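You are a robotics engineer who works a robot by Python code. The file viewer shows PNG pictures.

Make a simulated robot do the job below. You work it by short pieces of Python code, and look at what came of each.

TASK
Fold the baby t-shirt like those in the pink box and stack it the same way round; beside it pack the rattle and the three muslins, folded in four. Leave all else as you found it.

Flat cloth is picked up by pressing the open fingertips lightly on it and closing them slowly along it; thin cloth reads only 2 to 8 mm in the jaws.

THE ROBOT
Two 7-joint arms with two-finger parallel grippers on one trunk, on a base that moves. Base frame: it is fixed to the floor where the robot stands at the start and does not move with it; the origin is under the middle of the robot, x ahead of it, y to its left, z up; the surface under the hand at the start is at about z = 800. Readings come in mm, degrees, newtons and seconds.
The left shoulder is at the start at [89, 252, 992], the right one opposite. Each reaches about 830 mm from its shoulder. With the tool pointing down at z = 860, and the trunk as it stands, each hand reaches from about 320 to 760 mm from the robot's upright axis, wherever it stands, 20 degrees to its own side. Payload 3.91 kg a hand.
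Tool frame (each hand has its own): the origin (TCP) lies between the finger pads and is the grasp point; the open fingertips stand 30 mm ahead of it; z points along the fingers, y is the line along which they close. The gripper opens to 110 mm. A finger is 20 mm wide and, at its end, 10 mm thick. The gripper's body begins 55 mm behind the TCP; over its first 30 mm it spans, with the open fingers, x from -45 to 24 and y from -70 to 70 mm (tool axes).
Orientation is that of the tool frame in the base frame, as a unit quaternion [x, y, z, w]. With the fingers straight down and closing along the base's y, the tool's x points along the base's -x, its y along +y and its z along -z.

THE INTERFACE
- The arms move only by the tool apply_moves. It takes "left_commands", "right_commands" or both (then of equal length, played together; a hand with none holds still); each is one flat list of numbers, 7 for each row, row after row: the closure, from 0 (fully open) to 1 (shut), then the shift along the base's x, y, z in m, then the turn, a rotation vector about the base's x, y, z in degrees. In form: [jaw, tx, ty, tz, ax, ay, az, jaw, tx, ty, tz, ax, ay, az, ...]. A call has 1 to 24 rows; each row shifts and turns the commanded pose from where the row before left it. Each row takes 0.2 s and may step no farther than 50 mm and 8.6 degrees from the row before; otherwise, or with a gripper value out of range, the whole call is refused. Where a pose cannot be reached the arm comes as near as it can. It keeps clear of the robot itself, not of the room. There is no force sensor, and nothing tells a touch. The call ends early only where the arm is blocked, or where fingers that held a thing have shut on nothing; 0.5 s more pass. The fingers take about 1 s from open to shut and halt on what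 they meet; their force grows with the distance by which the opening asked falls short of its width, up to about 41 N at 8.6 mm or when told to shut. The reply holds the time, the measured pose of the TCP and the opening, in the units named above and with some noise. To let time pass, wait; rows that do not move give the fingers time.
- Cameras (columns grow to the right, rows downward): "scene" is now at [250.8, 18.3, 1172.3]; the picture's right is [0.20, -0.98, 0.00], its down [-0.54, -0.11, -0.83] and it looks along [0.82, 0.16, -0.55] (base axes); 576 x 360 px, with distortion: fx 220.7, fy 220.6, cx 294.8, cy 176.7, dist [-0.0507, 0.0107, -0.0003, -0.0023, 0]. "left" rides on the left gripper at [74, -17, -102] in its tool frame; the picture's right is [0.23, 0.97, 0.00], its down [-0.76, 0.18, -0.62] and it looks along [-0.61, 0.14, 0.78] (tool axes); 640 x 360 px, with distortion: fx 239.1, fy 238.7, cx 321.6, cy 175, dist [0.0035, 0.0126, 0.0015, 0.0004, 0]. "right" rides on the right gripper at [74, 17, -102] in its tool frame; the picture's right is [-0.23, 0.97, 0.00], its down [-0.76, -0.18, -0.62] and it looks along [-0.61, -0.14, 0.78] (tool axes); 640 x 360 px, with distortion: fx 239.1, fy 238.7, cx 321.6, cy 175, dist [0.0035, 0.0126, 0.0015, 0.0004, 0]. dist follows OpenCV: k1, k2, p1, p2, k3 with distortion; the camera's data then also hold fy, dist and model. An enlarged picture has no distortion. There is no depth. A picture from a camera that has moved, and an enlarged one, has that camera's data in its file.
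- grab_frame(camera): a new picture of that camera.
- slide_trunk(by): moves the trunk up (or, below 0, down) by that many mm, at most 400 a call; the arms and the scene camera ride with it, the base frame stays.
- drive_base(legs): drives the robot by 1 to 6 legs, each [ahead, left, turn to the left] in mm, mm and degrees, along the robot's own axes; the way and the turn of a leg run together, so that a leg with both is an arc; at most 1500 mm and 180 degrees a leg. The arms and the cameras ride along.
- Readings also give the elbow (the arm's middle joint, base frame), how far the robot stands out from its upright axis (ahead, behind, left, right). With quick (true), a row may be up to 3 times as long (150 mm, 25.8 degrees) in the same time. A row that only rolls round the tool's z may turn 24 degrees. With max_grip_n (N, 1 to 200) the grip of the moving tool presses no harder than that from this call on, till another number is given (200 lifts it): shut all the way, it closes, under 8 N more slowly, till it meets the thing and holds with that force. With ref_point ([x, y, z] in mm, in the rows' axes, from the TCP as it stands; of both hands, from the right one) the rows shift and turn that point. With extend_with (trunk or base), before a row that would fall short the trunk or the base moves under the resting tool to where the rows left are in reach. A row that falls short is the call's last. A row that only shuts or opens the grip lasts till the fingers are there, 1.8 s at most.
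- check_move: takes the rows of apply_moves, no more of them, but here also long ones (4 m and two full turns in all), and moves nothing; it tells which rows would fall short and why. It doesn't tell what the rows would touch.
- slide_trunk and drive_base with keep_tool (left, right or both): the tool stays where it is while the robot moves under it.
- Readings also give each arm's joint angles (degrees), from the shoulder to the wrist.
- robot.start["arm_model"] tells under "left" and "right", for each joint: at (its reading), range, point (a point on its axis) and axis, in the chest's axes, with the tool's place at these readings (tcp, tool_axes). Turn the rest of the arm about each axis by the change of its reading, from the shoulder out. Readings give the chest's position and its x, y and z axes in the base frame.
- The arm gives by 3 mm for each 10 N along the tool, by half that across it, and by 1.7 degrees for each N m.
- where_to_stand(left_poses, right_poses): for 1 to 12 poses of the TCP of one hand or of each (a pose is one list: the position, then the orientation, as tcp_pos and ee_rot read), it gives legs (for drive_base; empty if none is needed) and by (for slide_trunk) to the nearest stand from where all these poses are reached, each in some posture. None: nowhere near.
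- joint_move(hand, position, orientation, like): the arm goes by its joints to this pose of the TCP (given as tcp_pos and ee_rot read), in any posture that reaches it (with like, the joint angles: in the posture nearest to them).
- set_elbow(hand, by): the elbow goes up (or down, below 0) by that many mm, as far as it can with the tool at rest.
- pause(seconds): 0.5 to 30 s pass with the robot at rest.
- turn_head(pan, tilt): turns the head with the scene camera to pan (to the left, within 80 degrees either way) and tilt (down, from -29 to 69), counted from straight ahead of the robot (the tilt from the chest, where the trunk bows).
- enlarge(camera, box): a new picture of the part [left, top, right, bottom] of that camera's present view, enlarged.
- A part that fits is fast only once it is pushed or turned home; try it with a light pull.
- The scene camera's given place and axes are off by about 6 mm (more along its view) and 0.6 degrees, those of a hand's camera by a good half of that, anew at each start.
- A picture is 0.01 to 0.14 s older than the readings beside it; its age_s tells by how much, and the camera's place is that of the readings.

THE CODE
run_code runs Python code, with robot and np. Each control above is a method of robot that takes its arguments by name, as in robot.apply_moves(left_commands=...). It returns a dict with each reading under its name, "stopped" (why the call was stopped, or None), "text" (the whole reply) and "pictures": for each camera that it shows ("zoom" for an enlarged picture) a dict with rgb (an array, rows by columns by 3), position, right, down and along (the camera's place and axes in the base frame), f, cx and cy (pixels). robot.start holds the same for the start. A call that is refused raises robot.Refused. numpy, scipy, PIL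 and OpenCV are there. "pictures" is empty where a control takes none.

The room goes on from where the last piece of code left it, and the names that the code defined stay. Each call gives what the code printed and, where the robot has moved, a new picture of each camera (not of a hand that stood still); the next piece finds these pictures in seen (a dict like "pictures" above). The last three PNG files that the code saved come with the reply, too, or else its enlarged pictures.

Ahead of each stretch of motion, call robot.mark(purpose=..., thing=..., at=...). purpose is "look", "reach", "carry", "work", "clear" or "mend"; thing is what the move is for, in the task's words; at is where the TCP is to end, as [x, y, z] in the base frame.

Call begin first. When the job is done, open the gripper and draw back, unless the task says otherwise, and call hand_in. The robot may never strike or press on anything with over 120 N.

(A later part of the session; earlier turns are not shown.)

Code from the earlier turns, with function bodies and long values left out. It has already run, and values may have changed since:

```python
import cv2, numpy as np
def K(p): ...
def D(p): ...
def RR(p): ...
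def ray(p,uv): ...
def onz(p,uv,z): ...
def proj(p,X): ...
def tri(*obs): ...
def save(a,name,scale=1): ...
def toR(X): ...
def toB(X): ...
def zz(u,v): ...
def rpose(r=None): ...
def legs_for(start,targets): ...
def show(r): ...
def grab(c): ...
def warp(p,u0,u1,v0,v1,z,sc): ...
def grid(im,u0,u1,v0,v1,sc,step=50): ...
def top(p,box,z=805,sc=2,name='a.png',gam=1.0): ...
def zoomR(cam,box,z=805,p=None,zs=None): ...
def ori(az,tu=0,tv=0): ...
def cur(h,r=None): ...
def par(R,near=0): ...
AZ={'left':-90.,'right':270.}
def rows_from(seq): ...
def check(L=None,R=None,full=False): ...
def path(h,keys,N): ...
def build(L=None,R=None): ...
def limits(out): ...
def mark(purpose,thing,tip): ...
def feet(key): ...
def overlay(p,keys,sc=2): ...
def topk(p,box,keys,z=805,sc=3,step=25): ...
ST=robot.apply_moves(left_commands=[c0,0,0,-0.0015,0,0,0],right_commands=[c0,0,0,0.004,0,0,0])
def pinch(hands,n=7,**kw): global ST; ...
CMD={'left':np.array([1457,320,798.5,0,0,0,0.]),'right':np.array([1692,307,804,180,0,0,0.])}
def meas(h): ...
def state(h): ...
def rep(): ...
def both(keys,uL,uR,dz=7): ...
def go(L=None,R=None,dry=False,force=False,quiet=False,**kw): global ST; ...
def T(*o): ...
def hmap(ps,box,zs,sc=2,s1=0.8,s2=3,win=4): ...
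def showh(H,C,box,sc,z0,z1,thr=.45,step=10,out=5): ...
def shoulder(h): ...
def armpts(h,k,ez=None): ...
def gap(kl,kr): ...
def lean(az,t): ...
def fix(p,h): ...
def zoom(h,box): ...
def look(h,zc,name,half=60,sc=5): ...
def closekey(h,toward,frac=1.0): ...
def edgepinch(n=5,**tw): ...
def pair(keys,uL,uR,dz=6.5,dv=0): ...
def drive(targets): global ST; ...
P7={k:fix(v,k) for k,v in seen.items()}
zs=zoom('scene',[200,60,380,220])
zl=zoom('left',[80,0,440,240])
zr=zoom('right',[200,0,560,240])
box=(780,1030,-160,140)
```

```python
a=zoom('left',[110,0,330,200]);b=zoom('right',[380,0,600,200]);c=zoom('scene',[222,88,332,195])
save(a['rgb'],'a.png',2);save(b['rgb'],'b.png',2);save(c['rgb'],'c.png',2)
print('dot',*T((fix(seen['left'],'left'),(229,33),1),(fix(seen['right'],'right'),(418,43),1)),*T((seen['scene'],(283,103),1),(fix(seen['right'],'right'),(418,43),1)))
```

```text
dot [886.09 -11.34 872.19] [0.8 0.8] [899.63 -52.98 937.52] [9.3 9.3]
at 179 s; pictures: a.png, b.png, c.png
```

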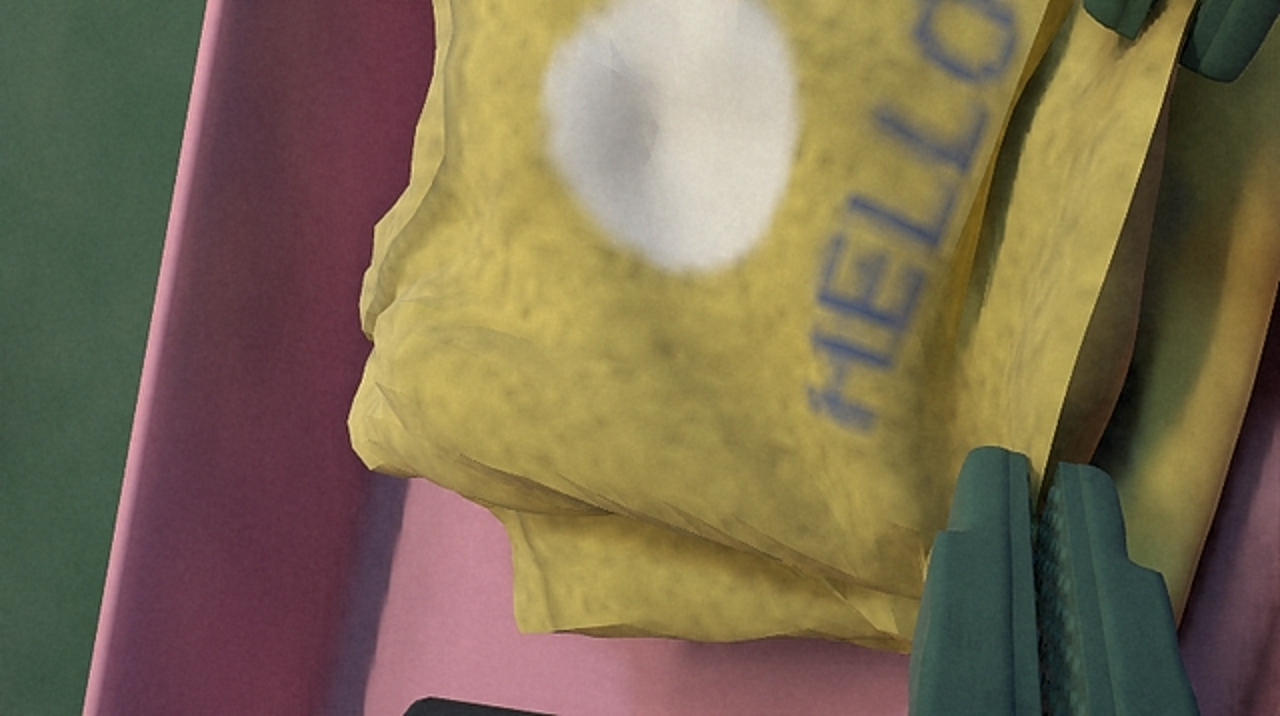

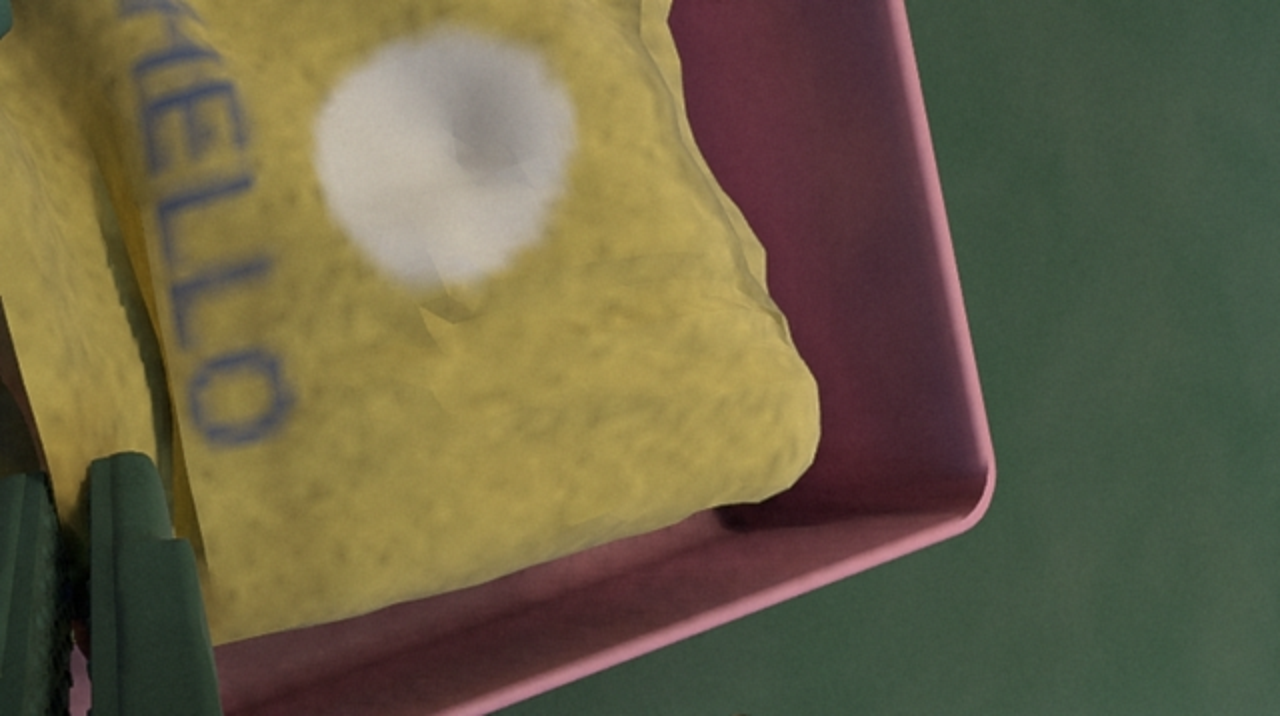

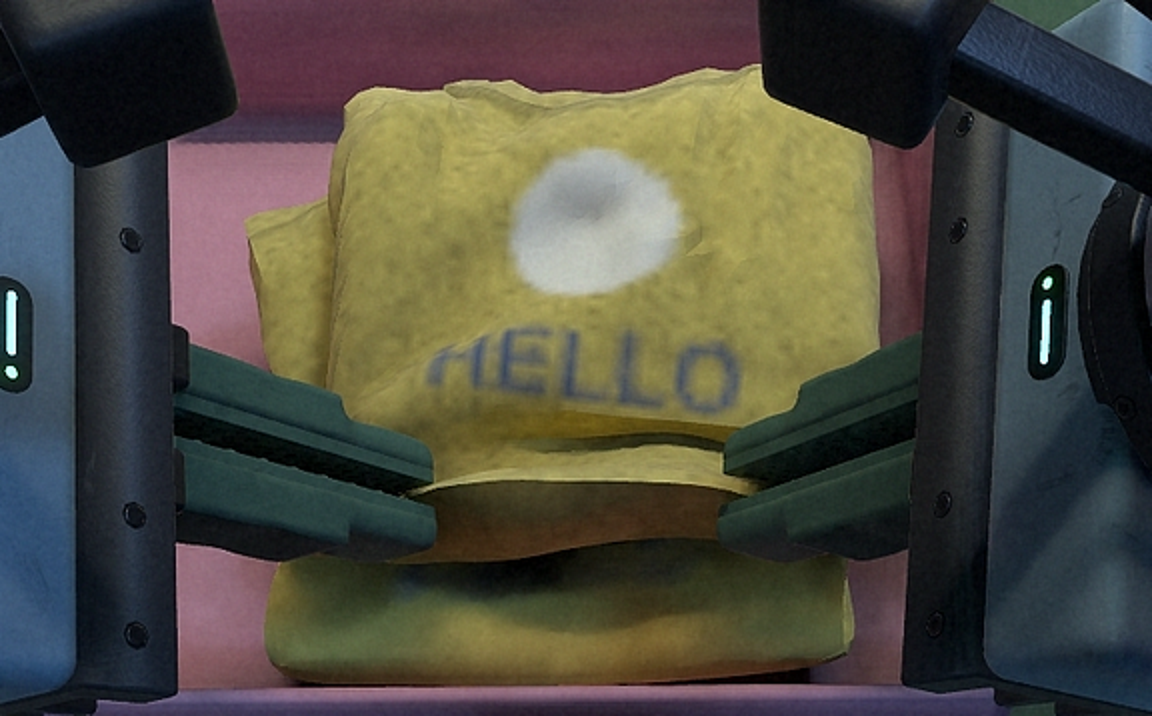

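```python
mark('mend','baby t-shirt',[863,20,1060])
go(**pair([(5,-45,890,32,20,0),(11,15,965,32,16,0),(16,30,1060,32,12,0)],844,927))
zs=zoom('scene',[200,20,380,220]);save(np.clip((zs['rgb']/255.)**0.7*255,0,255),'a.png',2)
zl=zoom('left',[220,30,460,240]);zr=zoom('right',[180,10,420,220])
box=(780,1030,-160,140)
save(np.hstack([top(zs,box,z=838,sc=2.2,name=None),topk(zl,box,[state('left')],z=836,sc=2.2),topk(zr,box,[state('right')],z=843,sc=2.2)]),'b.png')
```

```text
rows 16 t 182.8 stopped None base [ 904.62 -514.65   89.7 ] [-251.0, 263.0]
   left [ 843.2   29.1 1059.9    0.1   32.1   12.1] err [-0.8 -0.9 -0.1] w 4.2 j [139.  32. -64.  93. -74.  88. -22.]
   right [ 926.2   28.9 1066.8  179.9  -32.    12.2] err [-0.8 -1.1  0.3] w 6.2 j [139.  24. -62.  89. -78.  89. -19.]
at 184 s; pictures: scene, right, left, a.png, b.png
```

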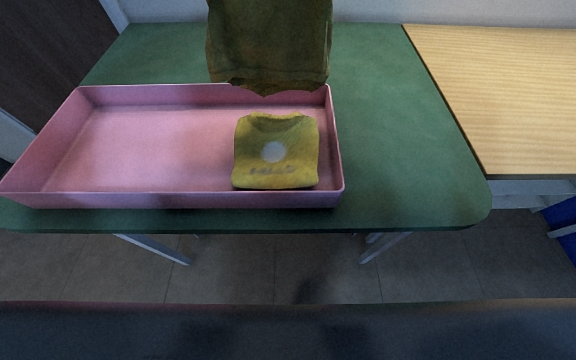

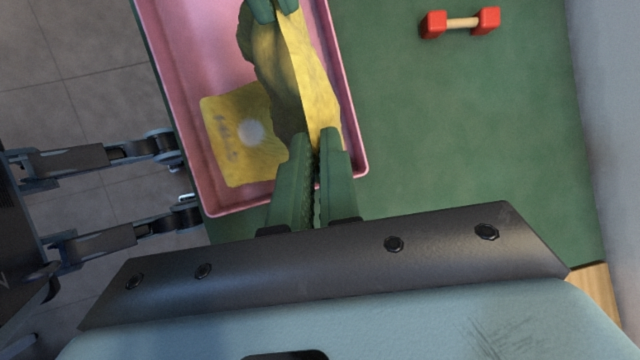

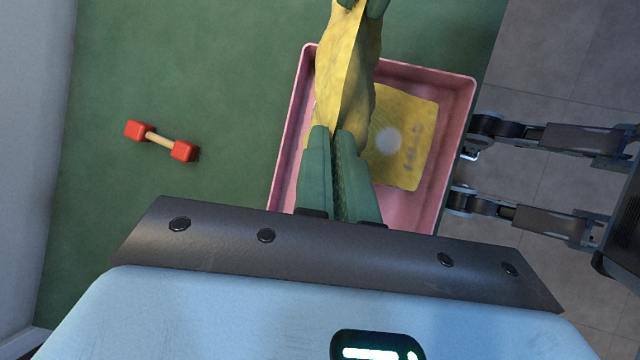

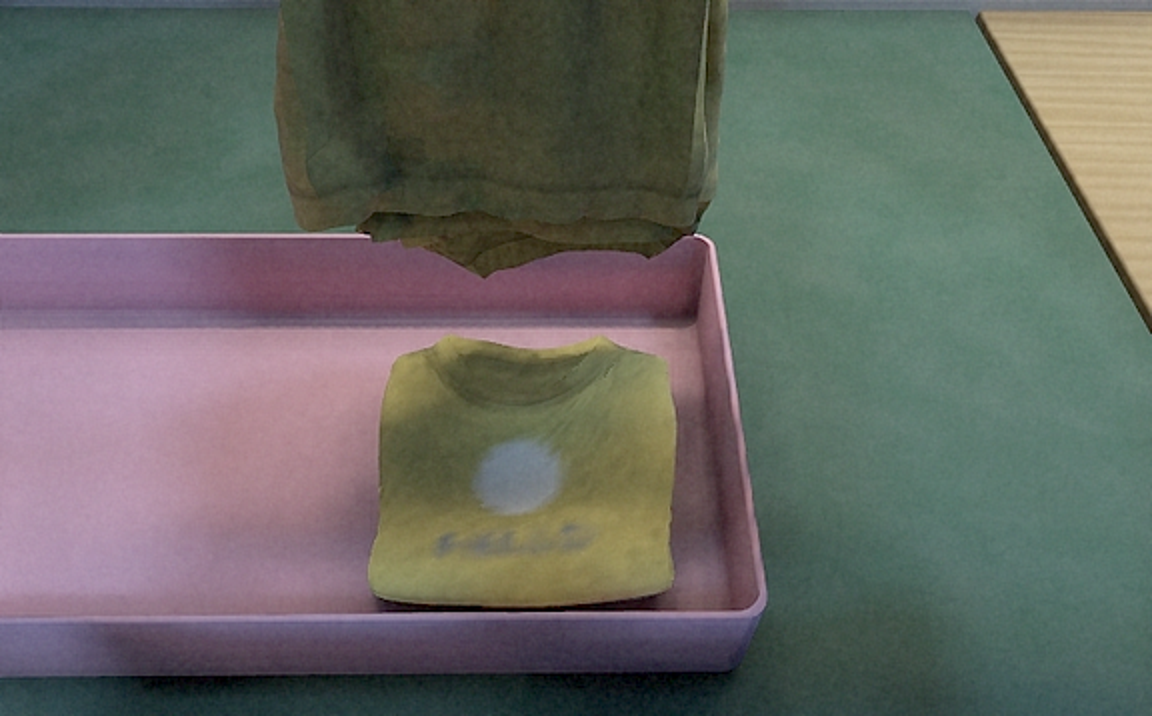

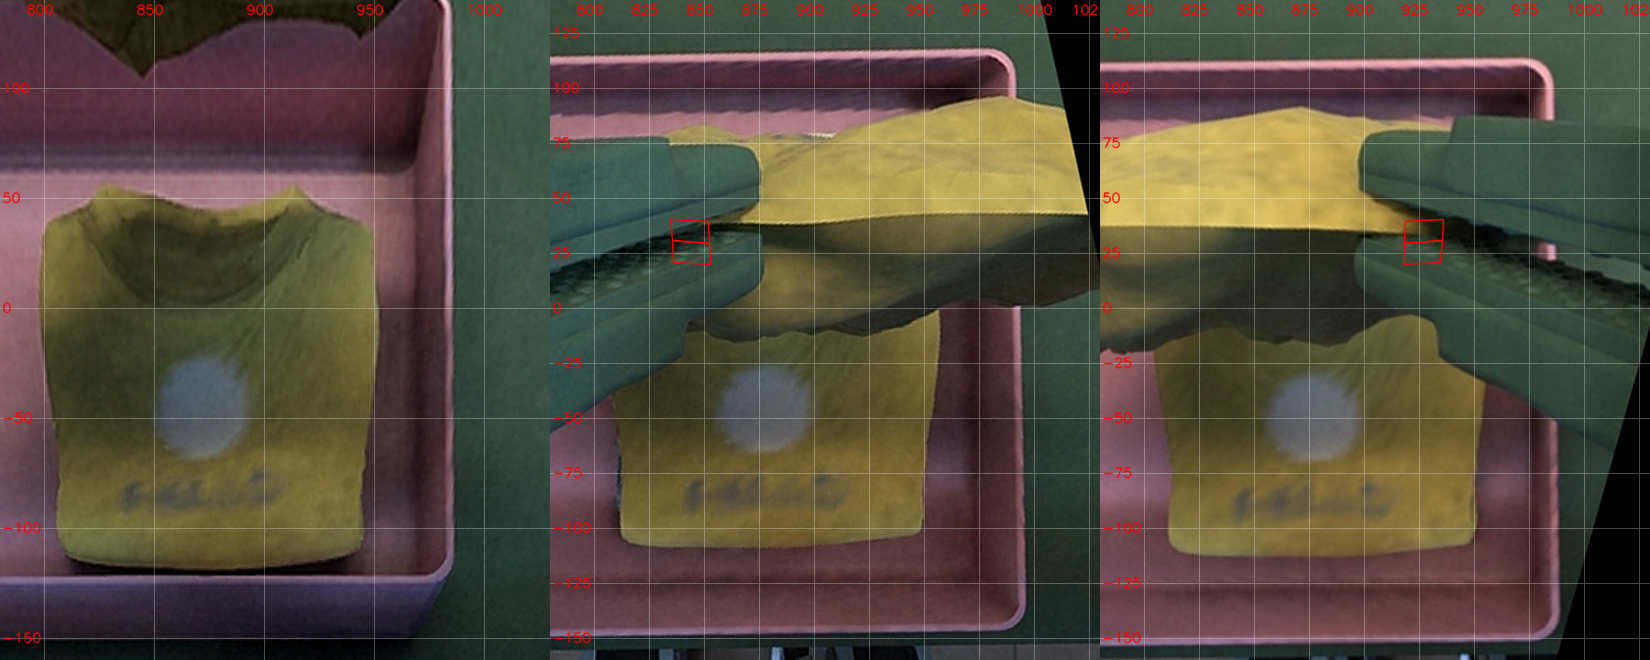

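```python
mark('mend','baby t-shirt',[1118,120,818])
drive([(1175,-545,90)])
print(state('left'),state('right'))
kw=pair([(6,-85,1010,32,8,0),(9,-55,975,32,4,0),(14,15,915,32,0,0),(19,85,852,32,-4,0),(23,125,818,32,-6,0)],1118,1201)
go(**kw)
zs=zoom('scene',[200,60,380,220]);save(np.clip((zs['rgb']/255.)**0.8*255,0,255),'a.png',2)
```

```text
t 187.1 stopped None base [1179.58 -546.67   90.3 ] [-251.0, 263.0]
   left [1111.3   -0.6 1059.6    0.5   32.1   12.5] err [0. 0. 0.] w 4.2 j [139.  32. -64.  93. -74.  87. -22.]
   right [1194.2   -0.3 1066.2  180.3  -32.2   12.1] err [0. 0. 0.] w 6.2 j [139.  24. -62.  89. -78.  89. -19.]
[1111.32   -0.64 1059.55    0.55   32.07   12.48    0.  ] [1194.16   -0.26 1066.24  180.31  -32.18   12.13    0.  ]
rows 23 t 192.8 stopped None base [1179.9  -546.71   90.3 ] [-251.0, 263.0]
   left [1118.8  124.3  818.1    0.1   31.8   -5.7] err [ 0.8 -0.7  0.1] w 4.0 j [120.  15. -72.  50. -76.  86. -57.]
   right [1201.8  123.8  824.5  179.9  -32.2   -5.9] err [ 0.8 -1.2 -0. ] w 6.2 j [120.  11. -68.  47. -79.  86. -54.]
at 193 s; pictures: scene, right, left, a.png
```

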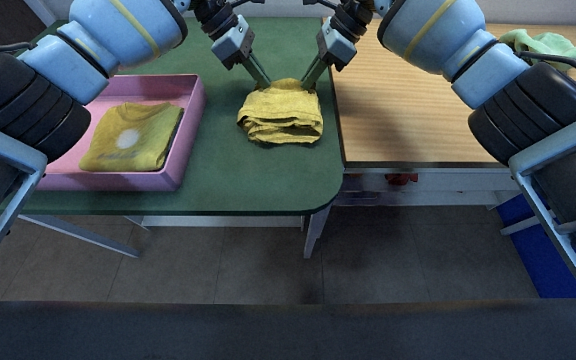

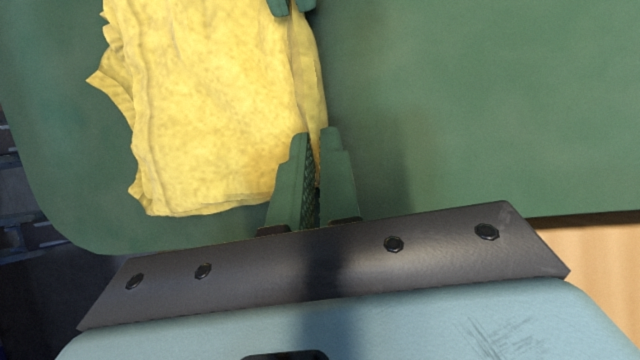

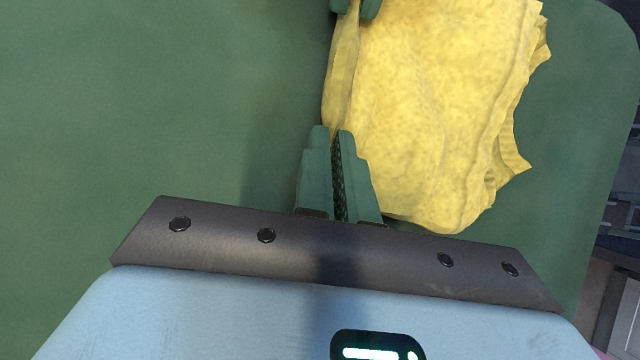

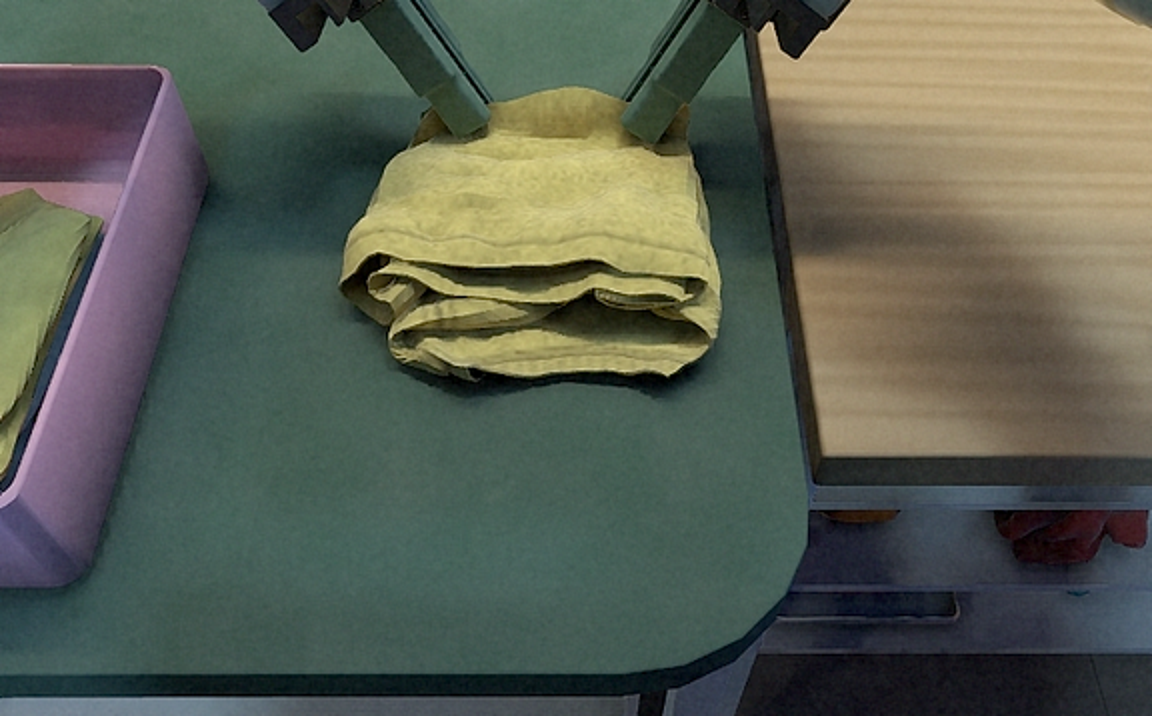

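```python
mark('mend','baby t-shirt',[1110,10,865])
go(**pair([(3,132,818,32,-5,24),(5,142,828,32,-4,28),(8,120,872,32,-2,30),(12,50,872,32,0,30)],1116,1203),quiet=True)
zl0=zoom('left',[230,0,590,240]);zr0=zoom('right',[60,0,420,240])
go(**pair([(4,5,862,32,0,30)],1108,1200))
zl=zoom('left',[150,0,510,240]);zr=zoom('right',[140,0,500,240]);zs=zoom('scene',[215,65,345,160])
box=(1060,1270,-70,170)
Hl,Cl=hmap([zl0,zl],box,np.arange(796,846,1.),sc=2,s1=.6,s2=3,win=3)
Hr,Cr=hmap([zr0,zr],box,np.arange(802,852,1.),sc=2,s1=.6,s2=3,win=3)
save(np.hstack([showh(Hl,Cl,box,2,800,840,out=3.5),showh(Hr,Cr,box,2,807,847,out=3.5)]),'a.png')
save(np.hstack([topk(zl,box,[state('left')],z=825,sc=3.5),topk(zr,box,[state('right')],z=832,sc=3.5)]),'b.png')
save(zs['rgb'],'c.png',2)
```

```text
rows 4 t 197.4 stopped None base [1179.9  -546.71   90.3 ] [-251.0, 263.0]
   left [1108.5    4.9  861.9   -0.1   32.1   -0.1] err [ 0.5 -0.1 -0.1] w 27.9 j [119.  36. -71.  97. -78.  78. -30.]
   right [1200.3    4.1  867.9  179.8  -31.9    0. ] err [ 0.3 -0.9 -0.6] w 29.9 j [118.  29. -69.  95. -82.  79. -25.]
at 197 s; pictures: scene, right, left, a.png, b.png, c.png
```

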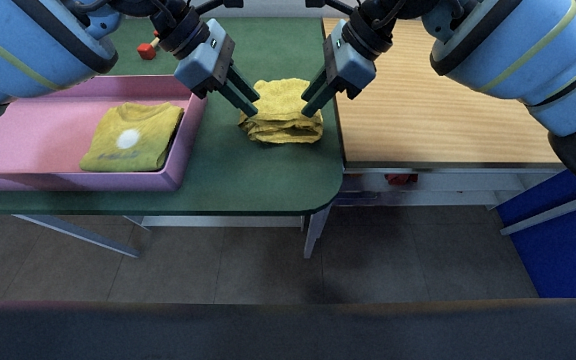

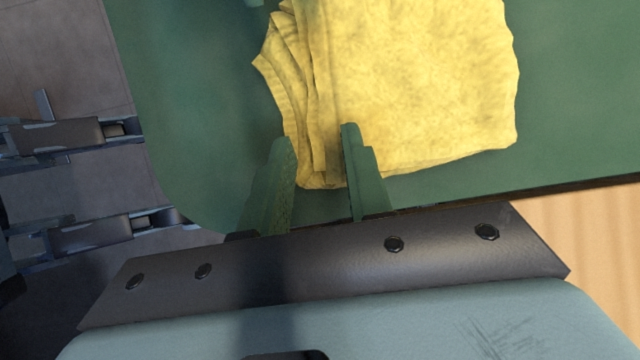

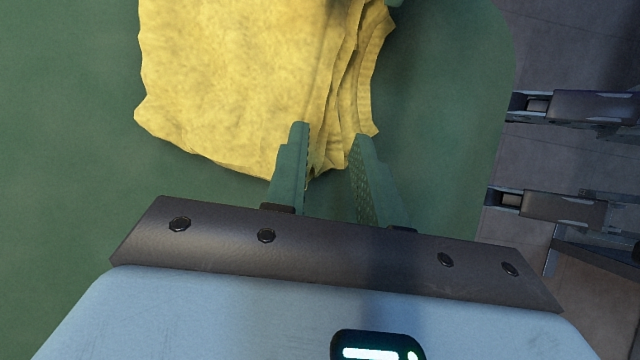

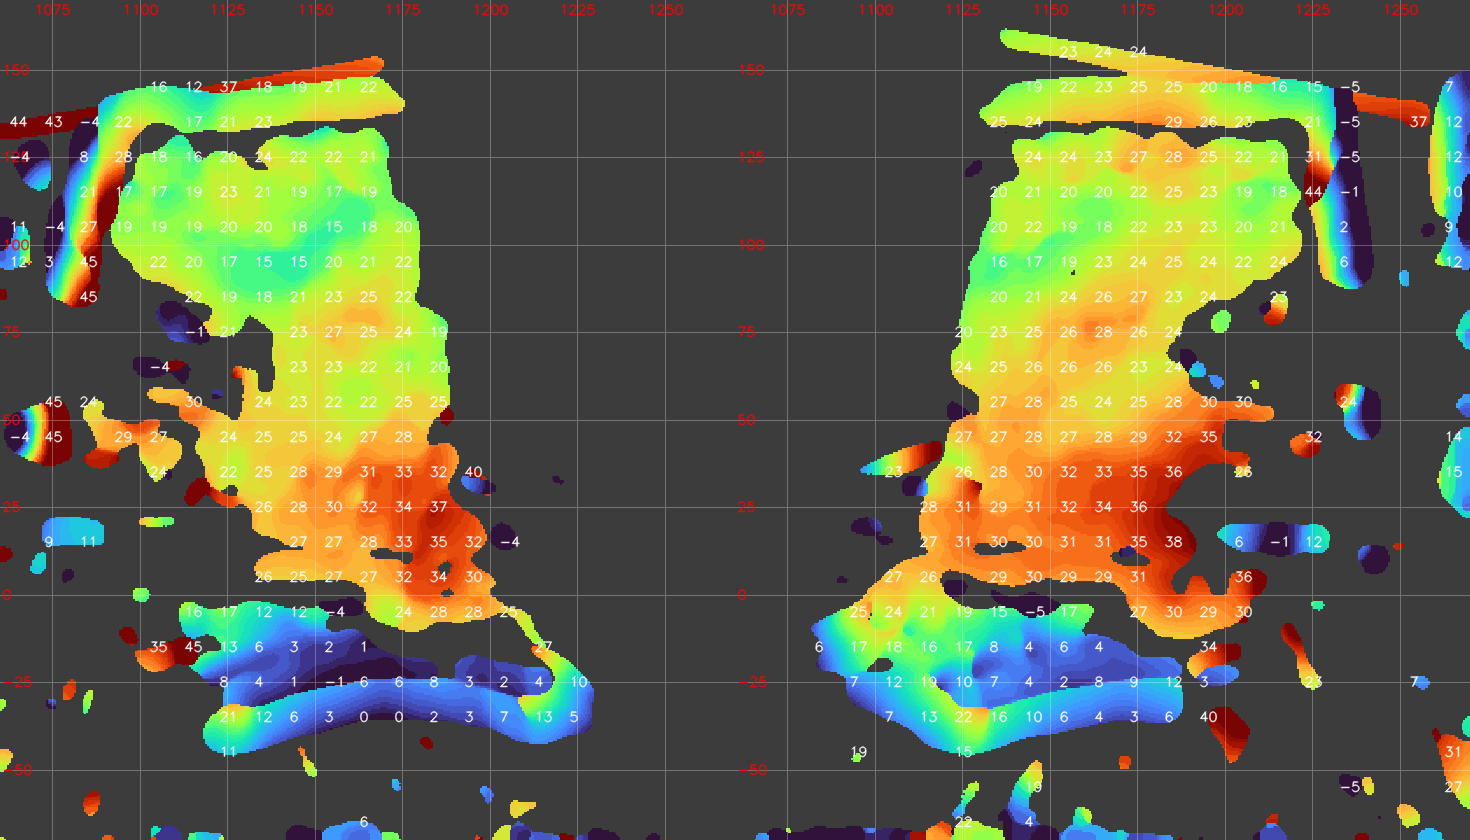

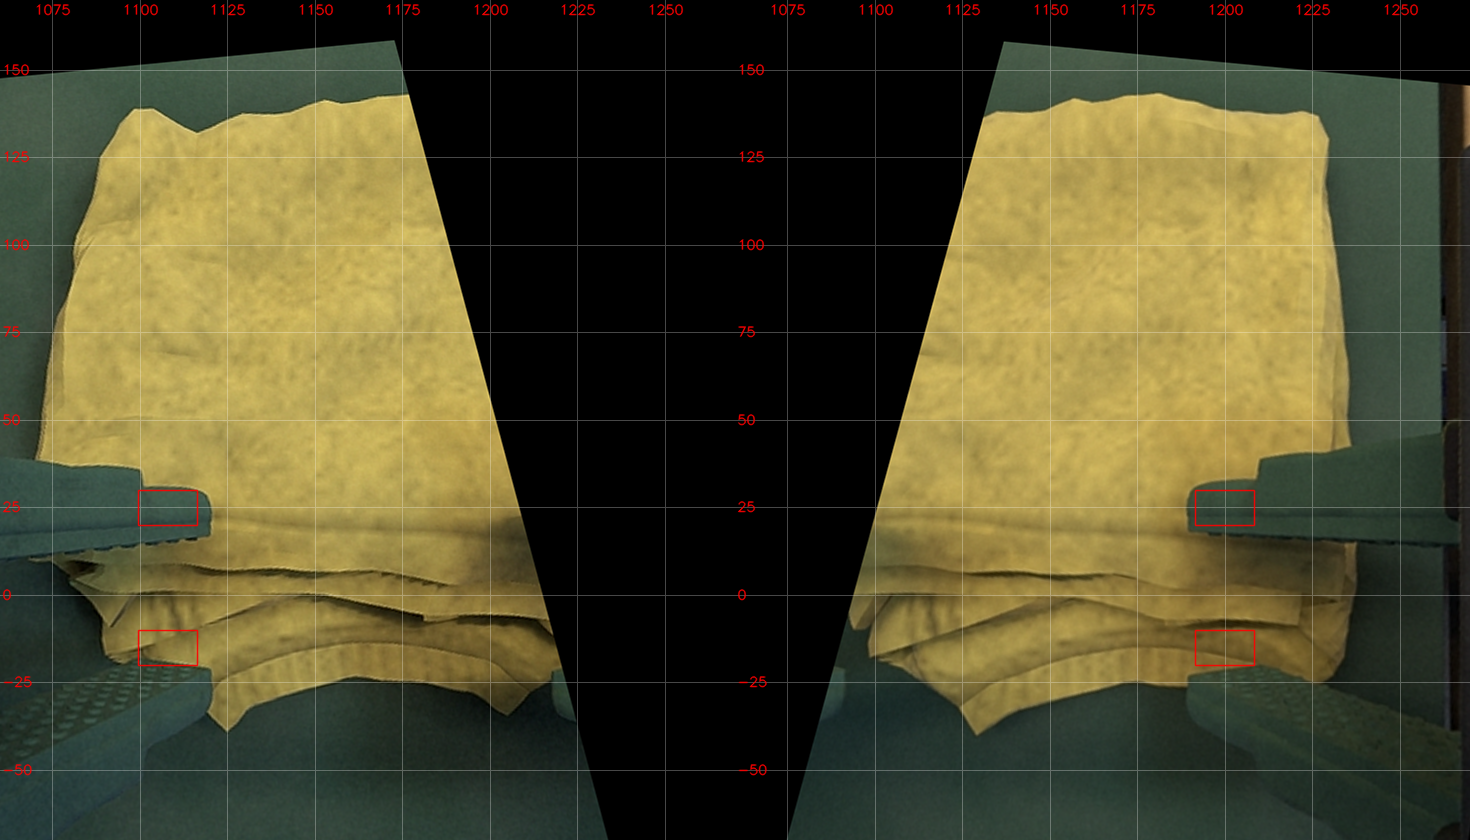

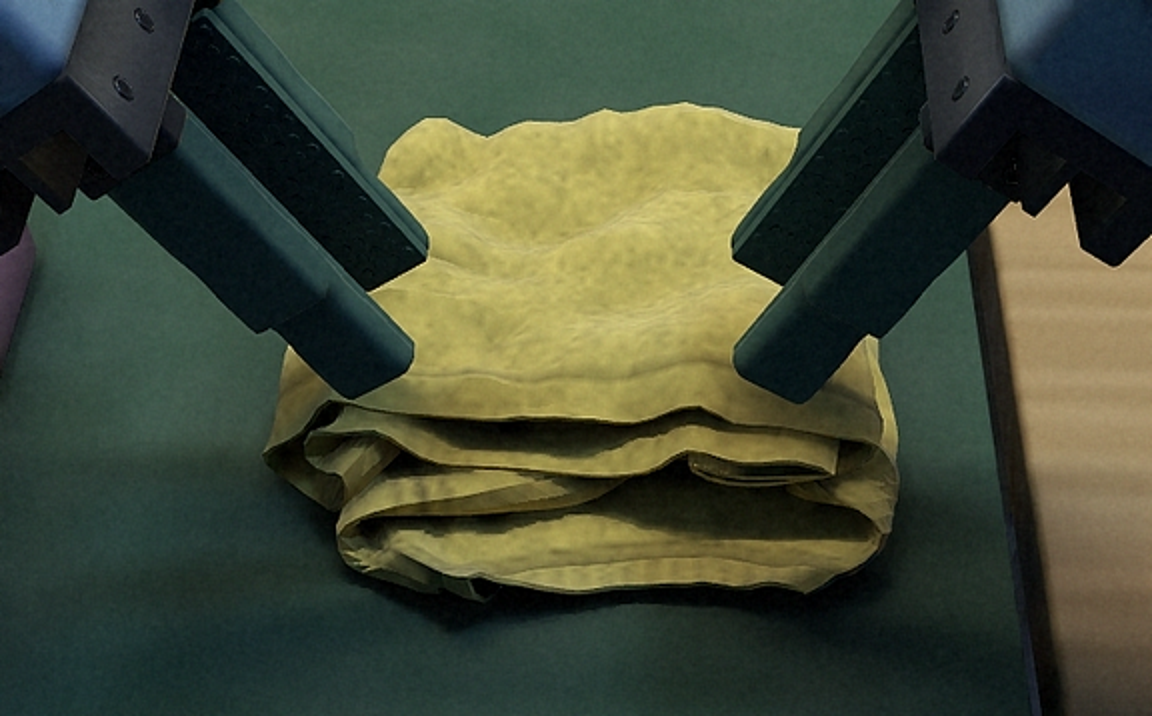

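```python
mark('mend','baby t-shirt',[1098,25,820])
go(L=[(2,[1099,24,846,0,32,0,26]),(5,[1098,25,819,0,32,0,26])],R=[(2,[1210,20,858,180,-32,0,26]),(5,[1212,21,834,180,-32,0,26])],quiet=True)
edgepinch(n=4,left=(0,-1),right=(0,-1))
go(L=[(4,[1103,22,852,0,32,0,0])],R=[(4,[1212,18,864,180,-32,0,0])])
zs=zoom('scene',[215,65,345,160]);save(zs['rgb'],'c.png',2)
```

```text
rows 6 t 200.1 stopped None base [1179.9  -546.71   90.3 ] [-251.0, 263.0]
   left [1099.2   12.6  819.4   -0.2   32.1   -0. ] err [ 1.2 -0.4  0.4] w 1.5 j [115.  37. -72.  96. -80.  75. -34.]
   right [1213.2    8.7  832.8  179.8  -31.9    0. ] err [ 1.2 -0.3 -1.2] w 0.0 j [115.  31. -70.  95. -84.  77. -28.]
rows 4 t 201.7 stopped None base [1179.9  -546.71   90.3 ] [-251.0, 263.0]
   left [1103.6   21.2  852.1   -0.1   32.1   -0.1] err [ 0.6 -0.8  0.1] w 1.5 j [118.  35. -71.  93. -78.  78. -34.]
   right [1212.9   17.3  863.3  179.9  -31.9   -0.1] err [ 0.9 -0.7 -0.7] w 0.0 j [118.  30. -68.  92. -82.  80. -28.]
at 202 s; pictures: scene, right, left, c.png
```

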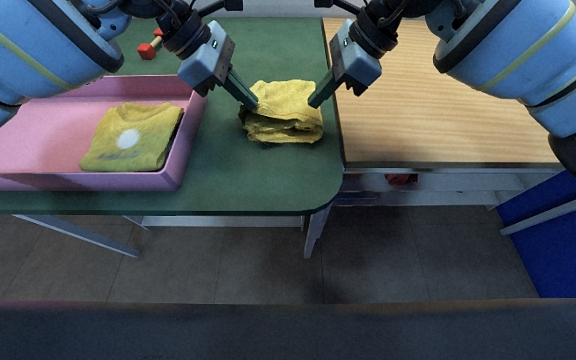

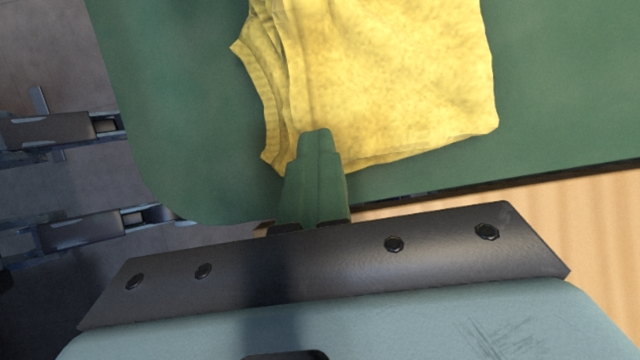

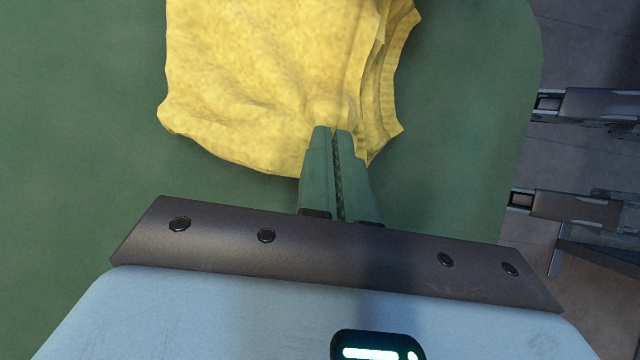

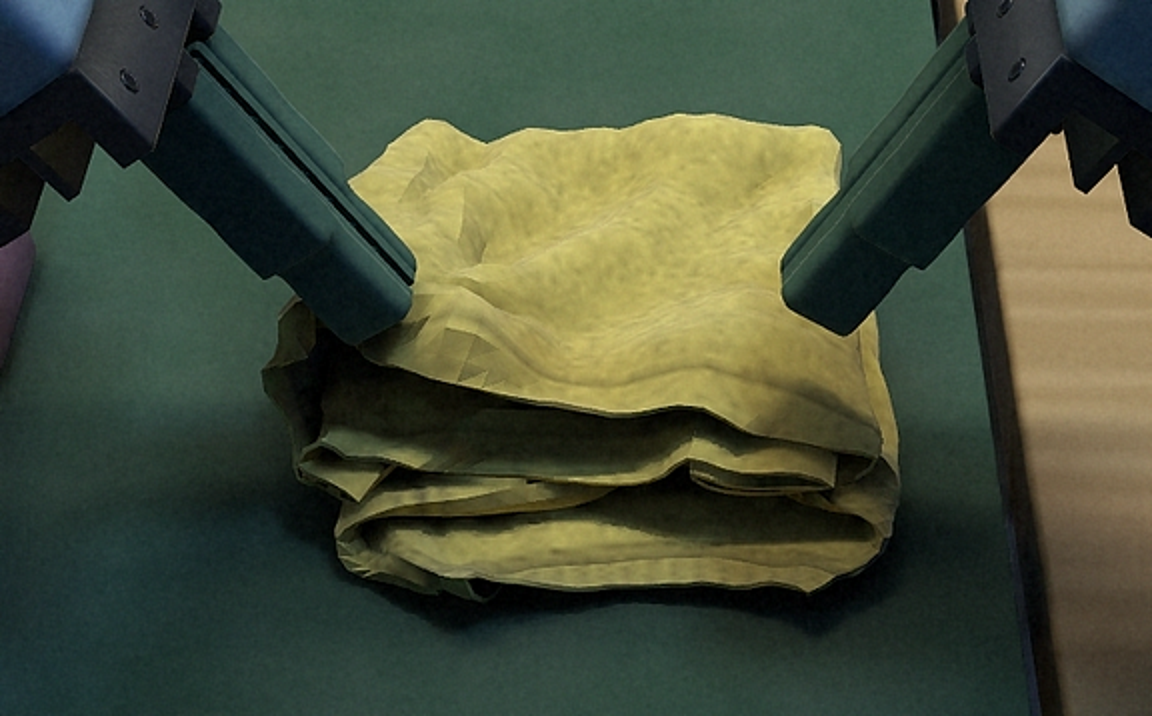

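```python
mark('mend','baby t-shirt',[1086,9,835])
go(L=[(3,[1099,20,828,0,32,0,0]),(6,[1096,16,832,0,32,0,34]),(9,[1084,9,846,0,32,0,38])],R=[(9,[1225,70,875,180,-32,0,36])])
zl=look('left',812,'a.png')
zs=zoom('scene',[215,65,345,160]);save(zs['rgb'],'c.png',2)
```

```text
rows 9 t 203.8 stopped None base [1179.9  -546.71   90.3 ] [-251.0, 263.0]
   left [1085.3    8.8  846.3   -0.2   32.1   -0. ] err [ 1.3 -0.2  0.3] w 37.4 j [118.  39. -72.  97. -77.  77. -34.]
   right [1226.4   69.9  874.7  179.9  -32.1   -0.3] err [ 1.4 -0.1 -0.3] w 34.3 j [120.  25. -67.  77. -80.  83. -38.]
at 204 s; pictures: scene, right, left, a.png, c.png
```

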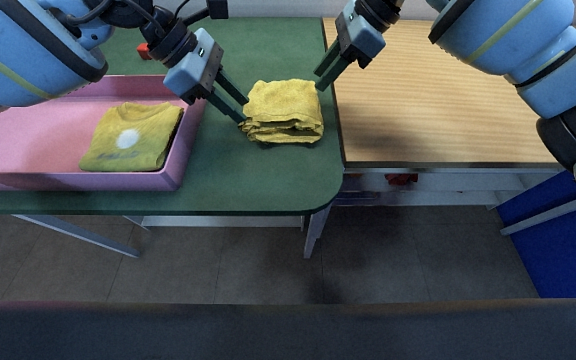

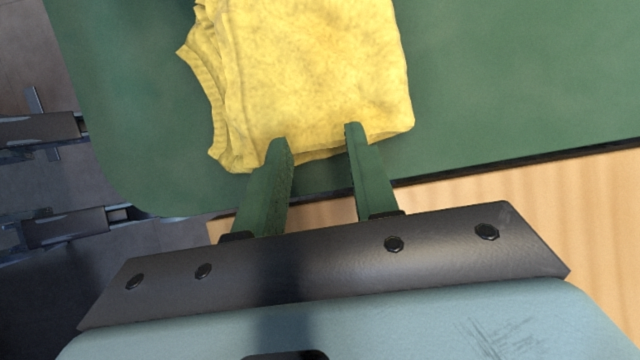

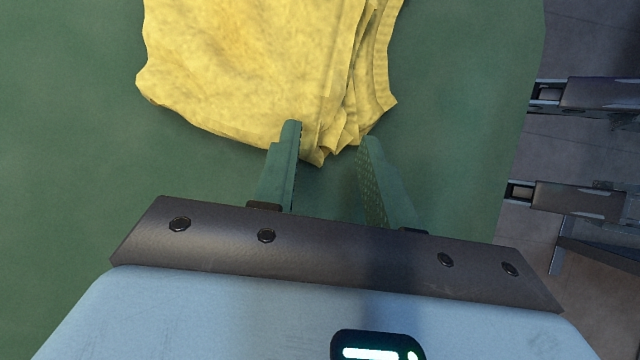

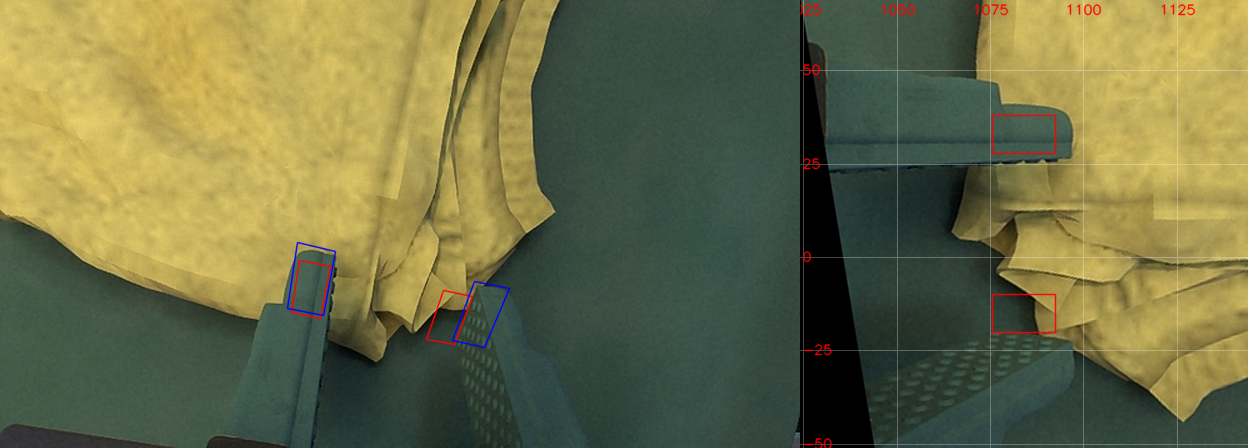

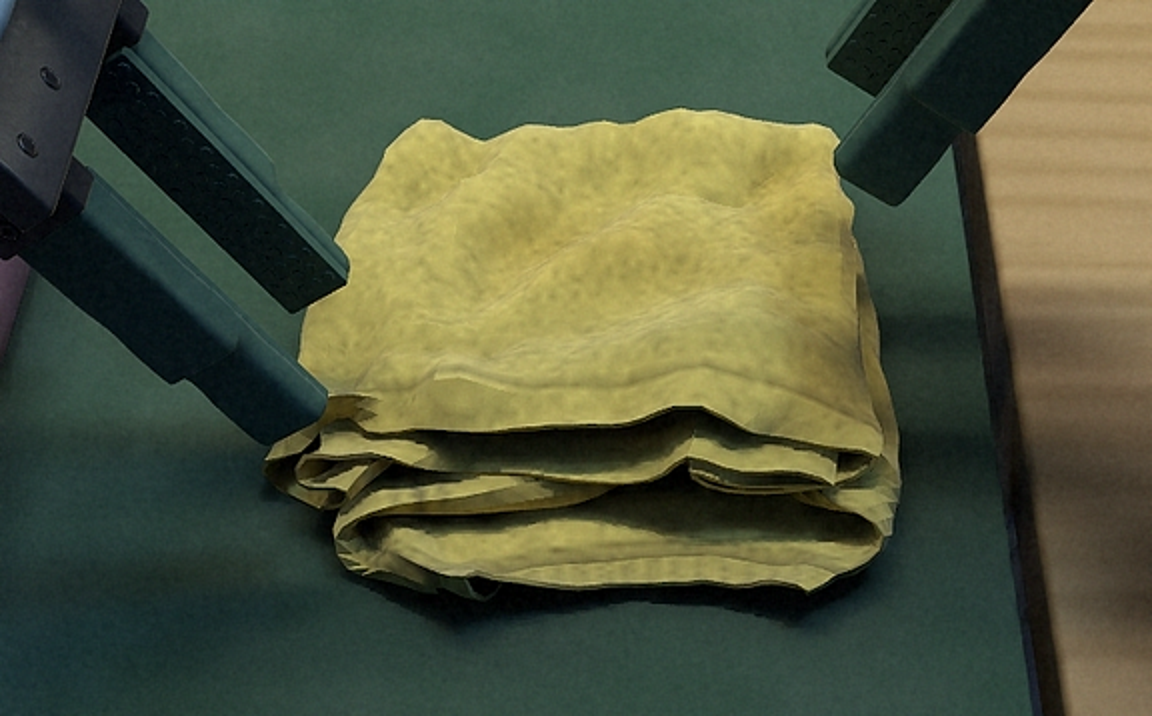

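```python
mark('mend','baby t-shirt',[1081,13,805])
go(L=[(3,[1081,13,828,0,20,0,38]),(6,[1080,13,803.5,0,20,0,38])])
edgepinch(n=5,left=(0,1))
go(L=[(4,[1088,26,848,0,22,0,0]),(8,[1102,4,846,0,24,4,0]),(11,[1106,-2,832,0,26,8,0])])
zl=zoom('left',[120,0,480,240]);zr=zoom('right',[140,0,560,240]);zs=zoom('scene',[215,65,345,160]);save(zs['rgb'],'c.png',2)
save(np.hstack([topk(zl,box,[state('left')],z=825,sc=3.5),topk(zr,box,[state('right')],z=832,sc=3.5)]),'b.png')
```

```text
rows 6 t 205.4 stopped None base [1179.8  -546.73   90.3 ] [-251.0, 263.0]
   left [1080.4   12.9  804.1    0.2   20.2    0.1] err [ 0.4 -0.1  0.6] w 37.4 j [119.  35. -78.  95. -85.  82. -31.]
   right [1226.    69.6  874.6  179.9  -32.1   -0.3] err [ 1.  -0.4 -0.4] w 34.3 j [120.  25. -67.  77. -80.  83. -38.]
rows 7 t 207.1 stopped None base [1179.9  -546.71   90.3 ] [-251.0, 263.0]
   left [1080.8   30.4  804.7    0.    20.3   -0. ] err [ 0.8 -0.6  1.2] w 4.2 j [120.  33. -77.  91. -84.  82. -34.]
   right [1226.1   69.7  874.6  179.9  -32.1   -0.3] err [ 1.1 -0.3 -0.4] w 34.3 j [120.  25. -67.  77. -80.  83. -38.]
rows 11 t 210.5 stopped None base [1179.9  -546.71   90.3 ] [-251.0, 263.0]
   left [1106.8   -3.   832.5   -0.1   25.8    7.9] err [ 0.8 -1.   0.5] w 4.2 j [120.  38. -76. 106. -90.  74. -23.]
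   right [1226.2   69.8  874.4  179.9  -32.1   -0.3] err [ 1.2 -0.2 -0.6] w 34.3 j [120.  25. -67.  77. -80.  83. -38.]
at 212 s; pictures: scene, left, c.png, b.png
```

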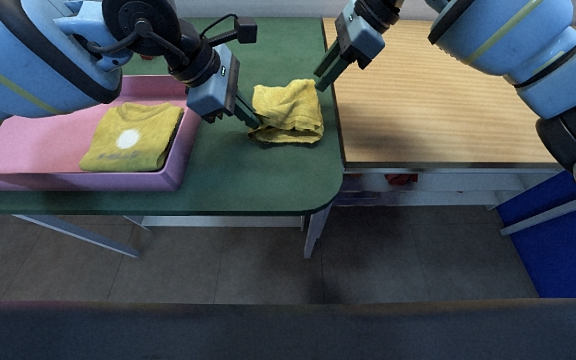

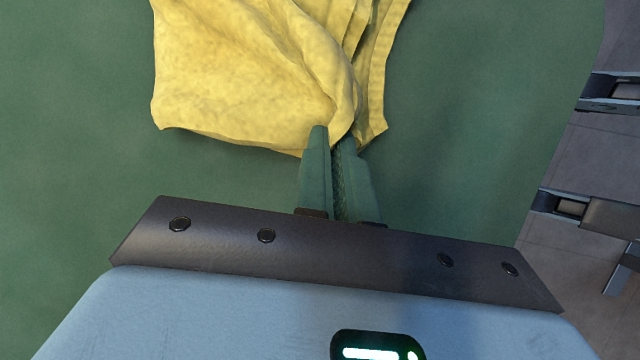

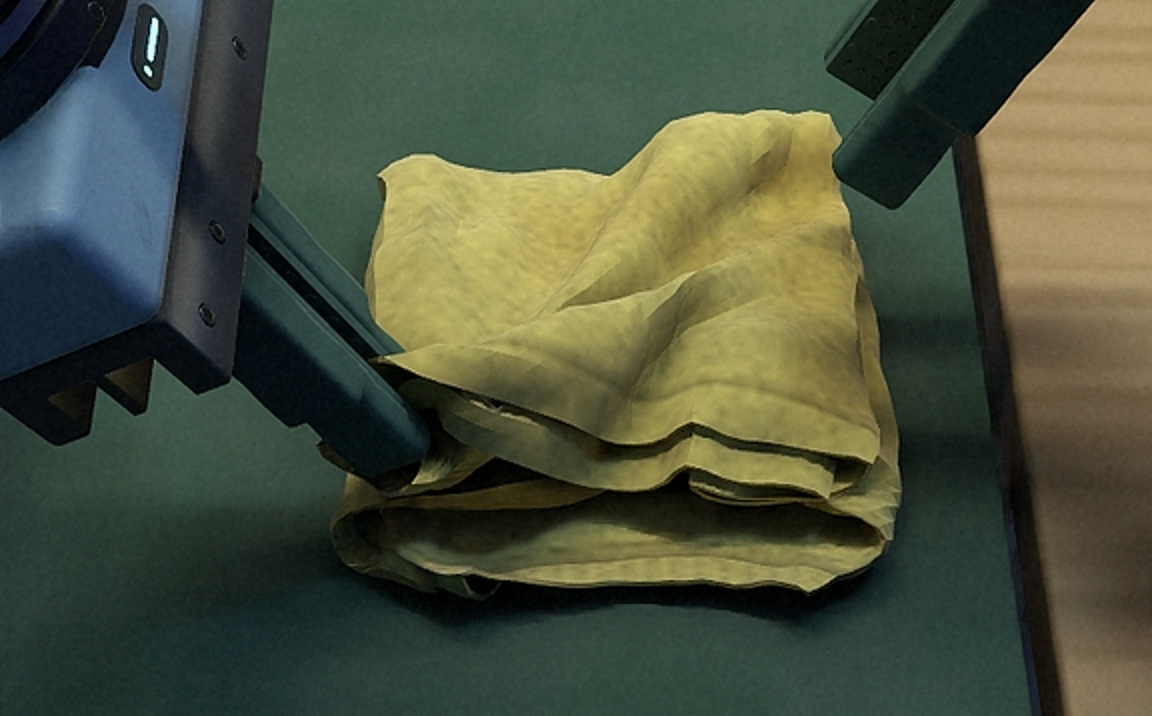

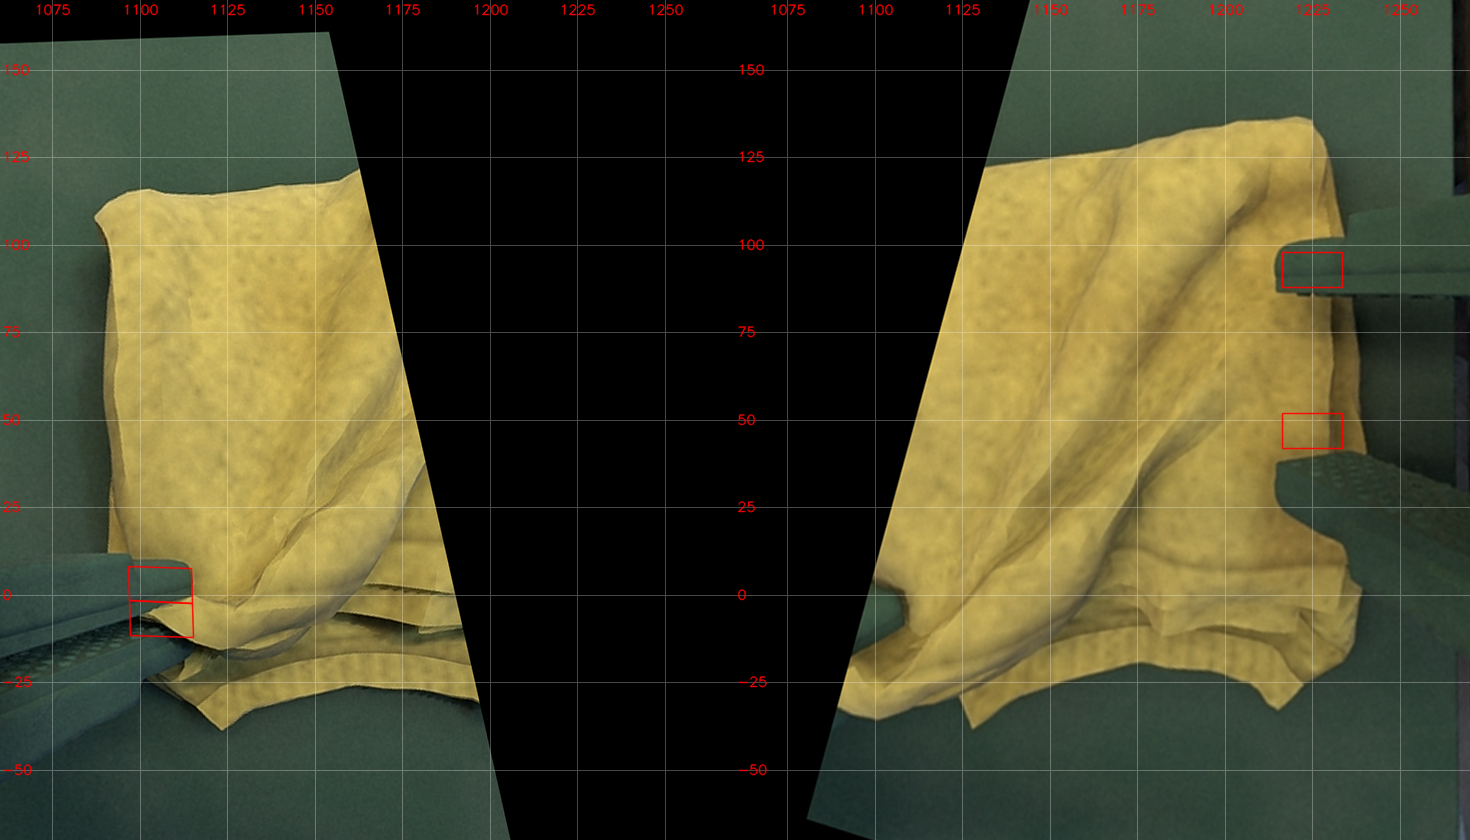

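```python
mark('mend','baby t-shirt',[1100,14,830])
go(L=[(4,[1100,45,880,0,24,6,0]),(8,[1100,26,852,0,24,10,0]),(11,[1100,13,829,0,24,12,0]),(14,[1099,4,832,0,24,12,26]),(16,[1097,-8,848,0,26,10,30])],quiet=True)
mark('reach','baby t-shirt',[1120,112,850])
go(L=[(3,[1096,10,875,0,30,6,34]),(9,[1119,110,852,0,32,0,36])],R=[(9,[1202,120,860,180,-32,0,36])])
zl=zoom('left',[200,0,600,240]);zr=zoom('right',[50,0,450,240]);zs=zoom('scene',[215,65,345,160]);save(zs['rgb'],'c.png',2)
save(np.hstack([topk(zl,box,[state('left')],z=818,sc=3.5),topk(zr,box,[state('right')],z=825,sc=3.5)]),'b.png')
```

```text
rows 9 t 219.5 stopped None base [1179.9  -546.71   90.3 ] [-251.0, 263.0]
   left [1118.6  110.1  851.8    0.1   32.    -0. ] err [-0.4  0.1 -0.2] w 35.6 j [122.  22. -72.  65. -77.  82. -48.]
   right [1202.5  119.6  859.7  179.9  -32.    -0.1] err [ 0.5 -0.4 -0.3] w 34.3 j [121.  15. -68.  58. -81.  84. -48.]
at 220 s; pictures: scene, right, left, c.png, b.png
```

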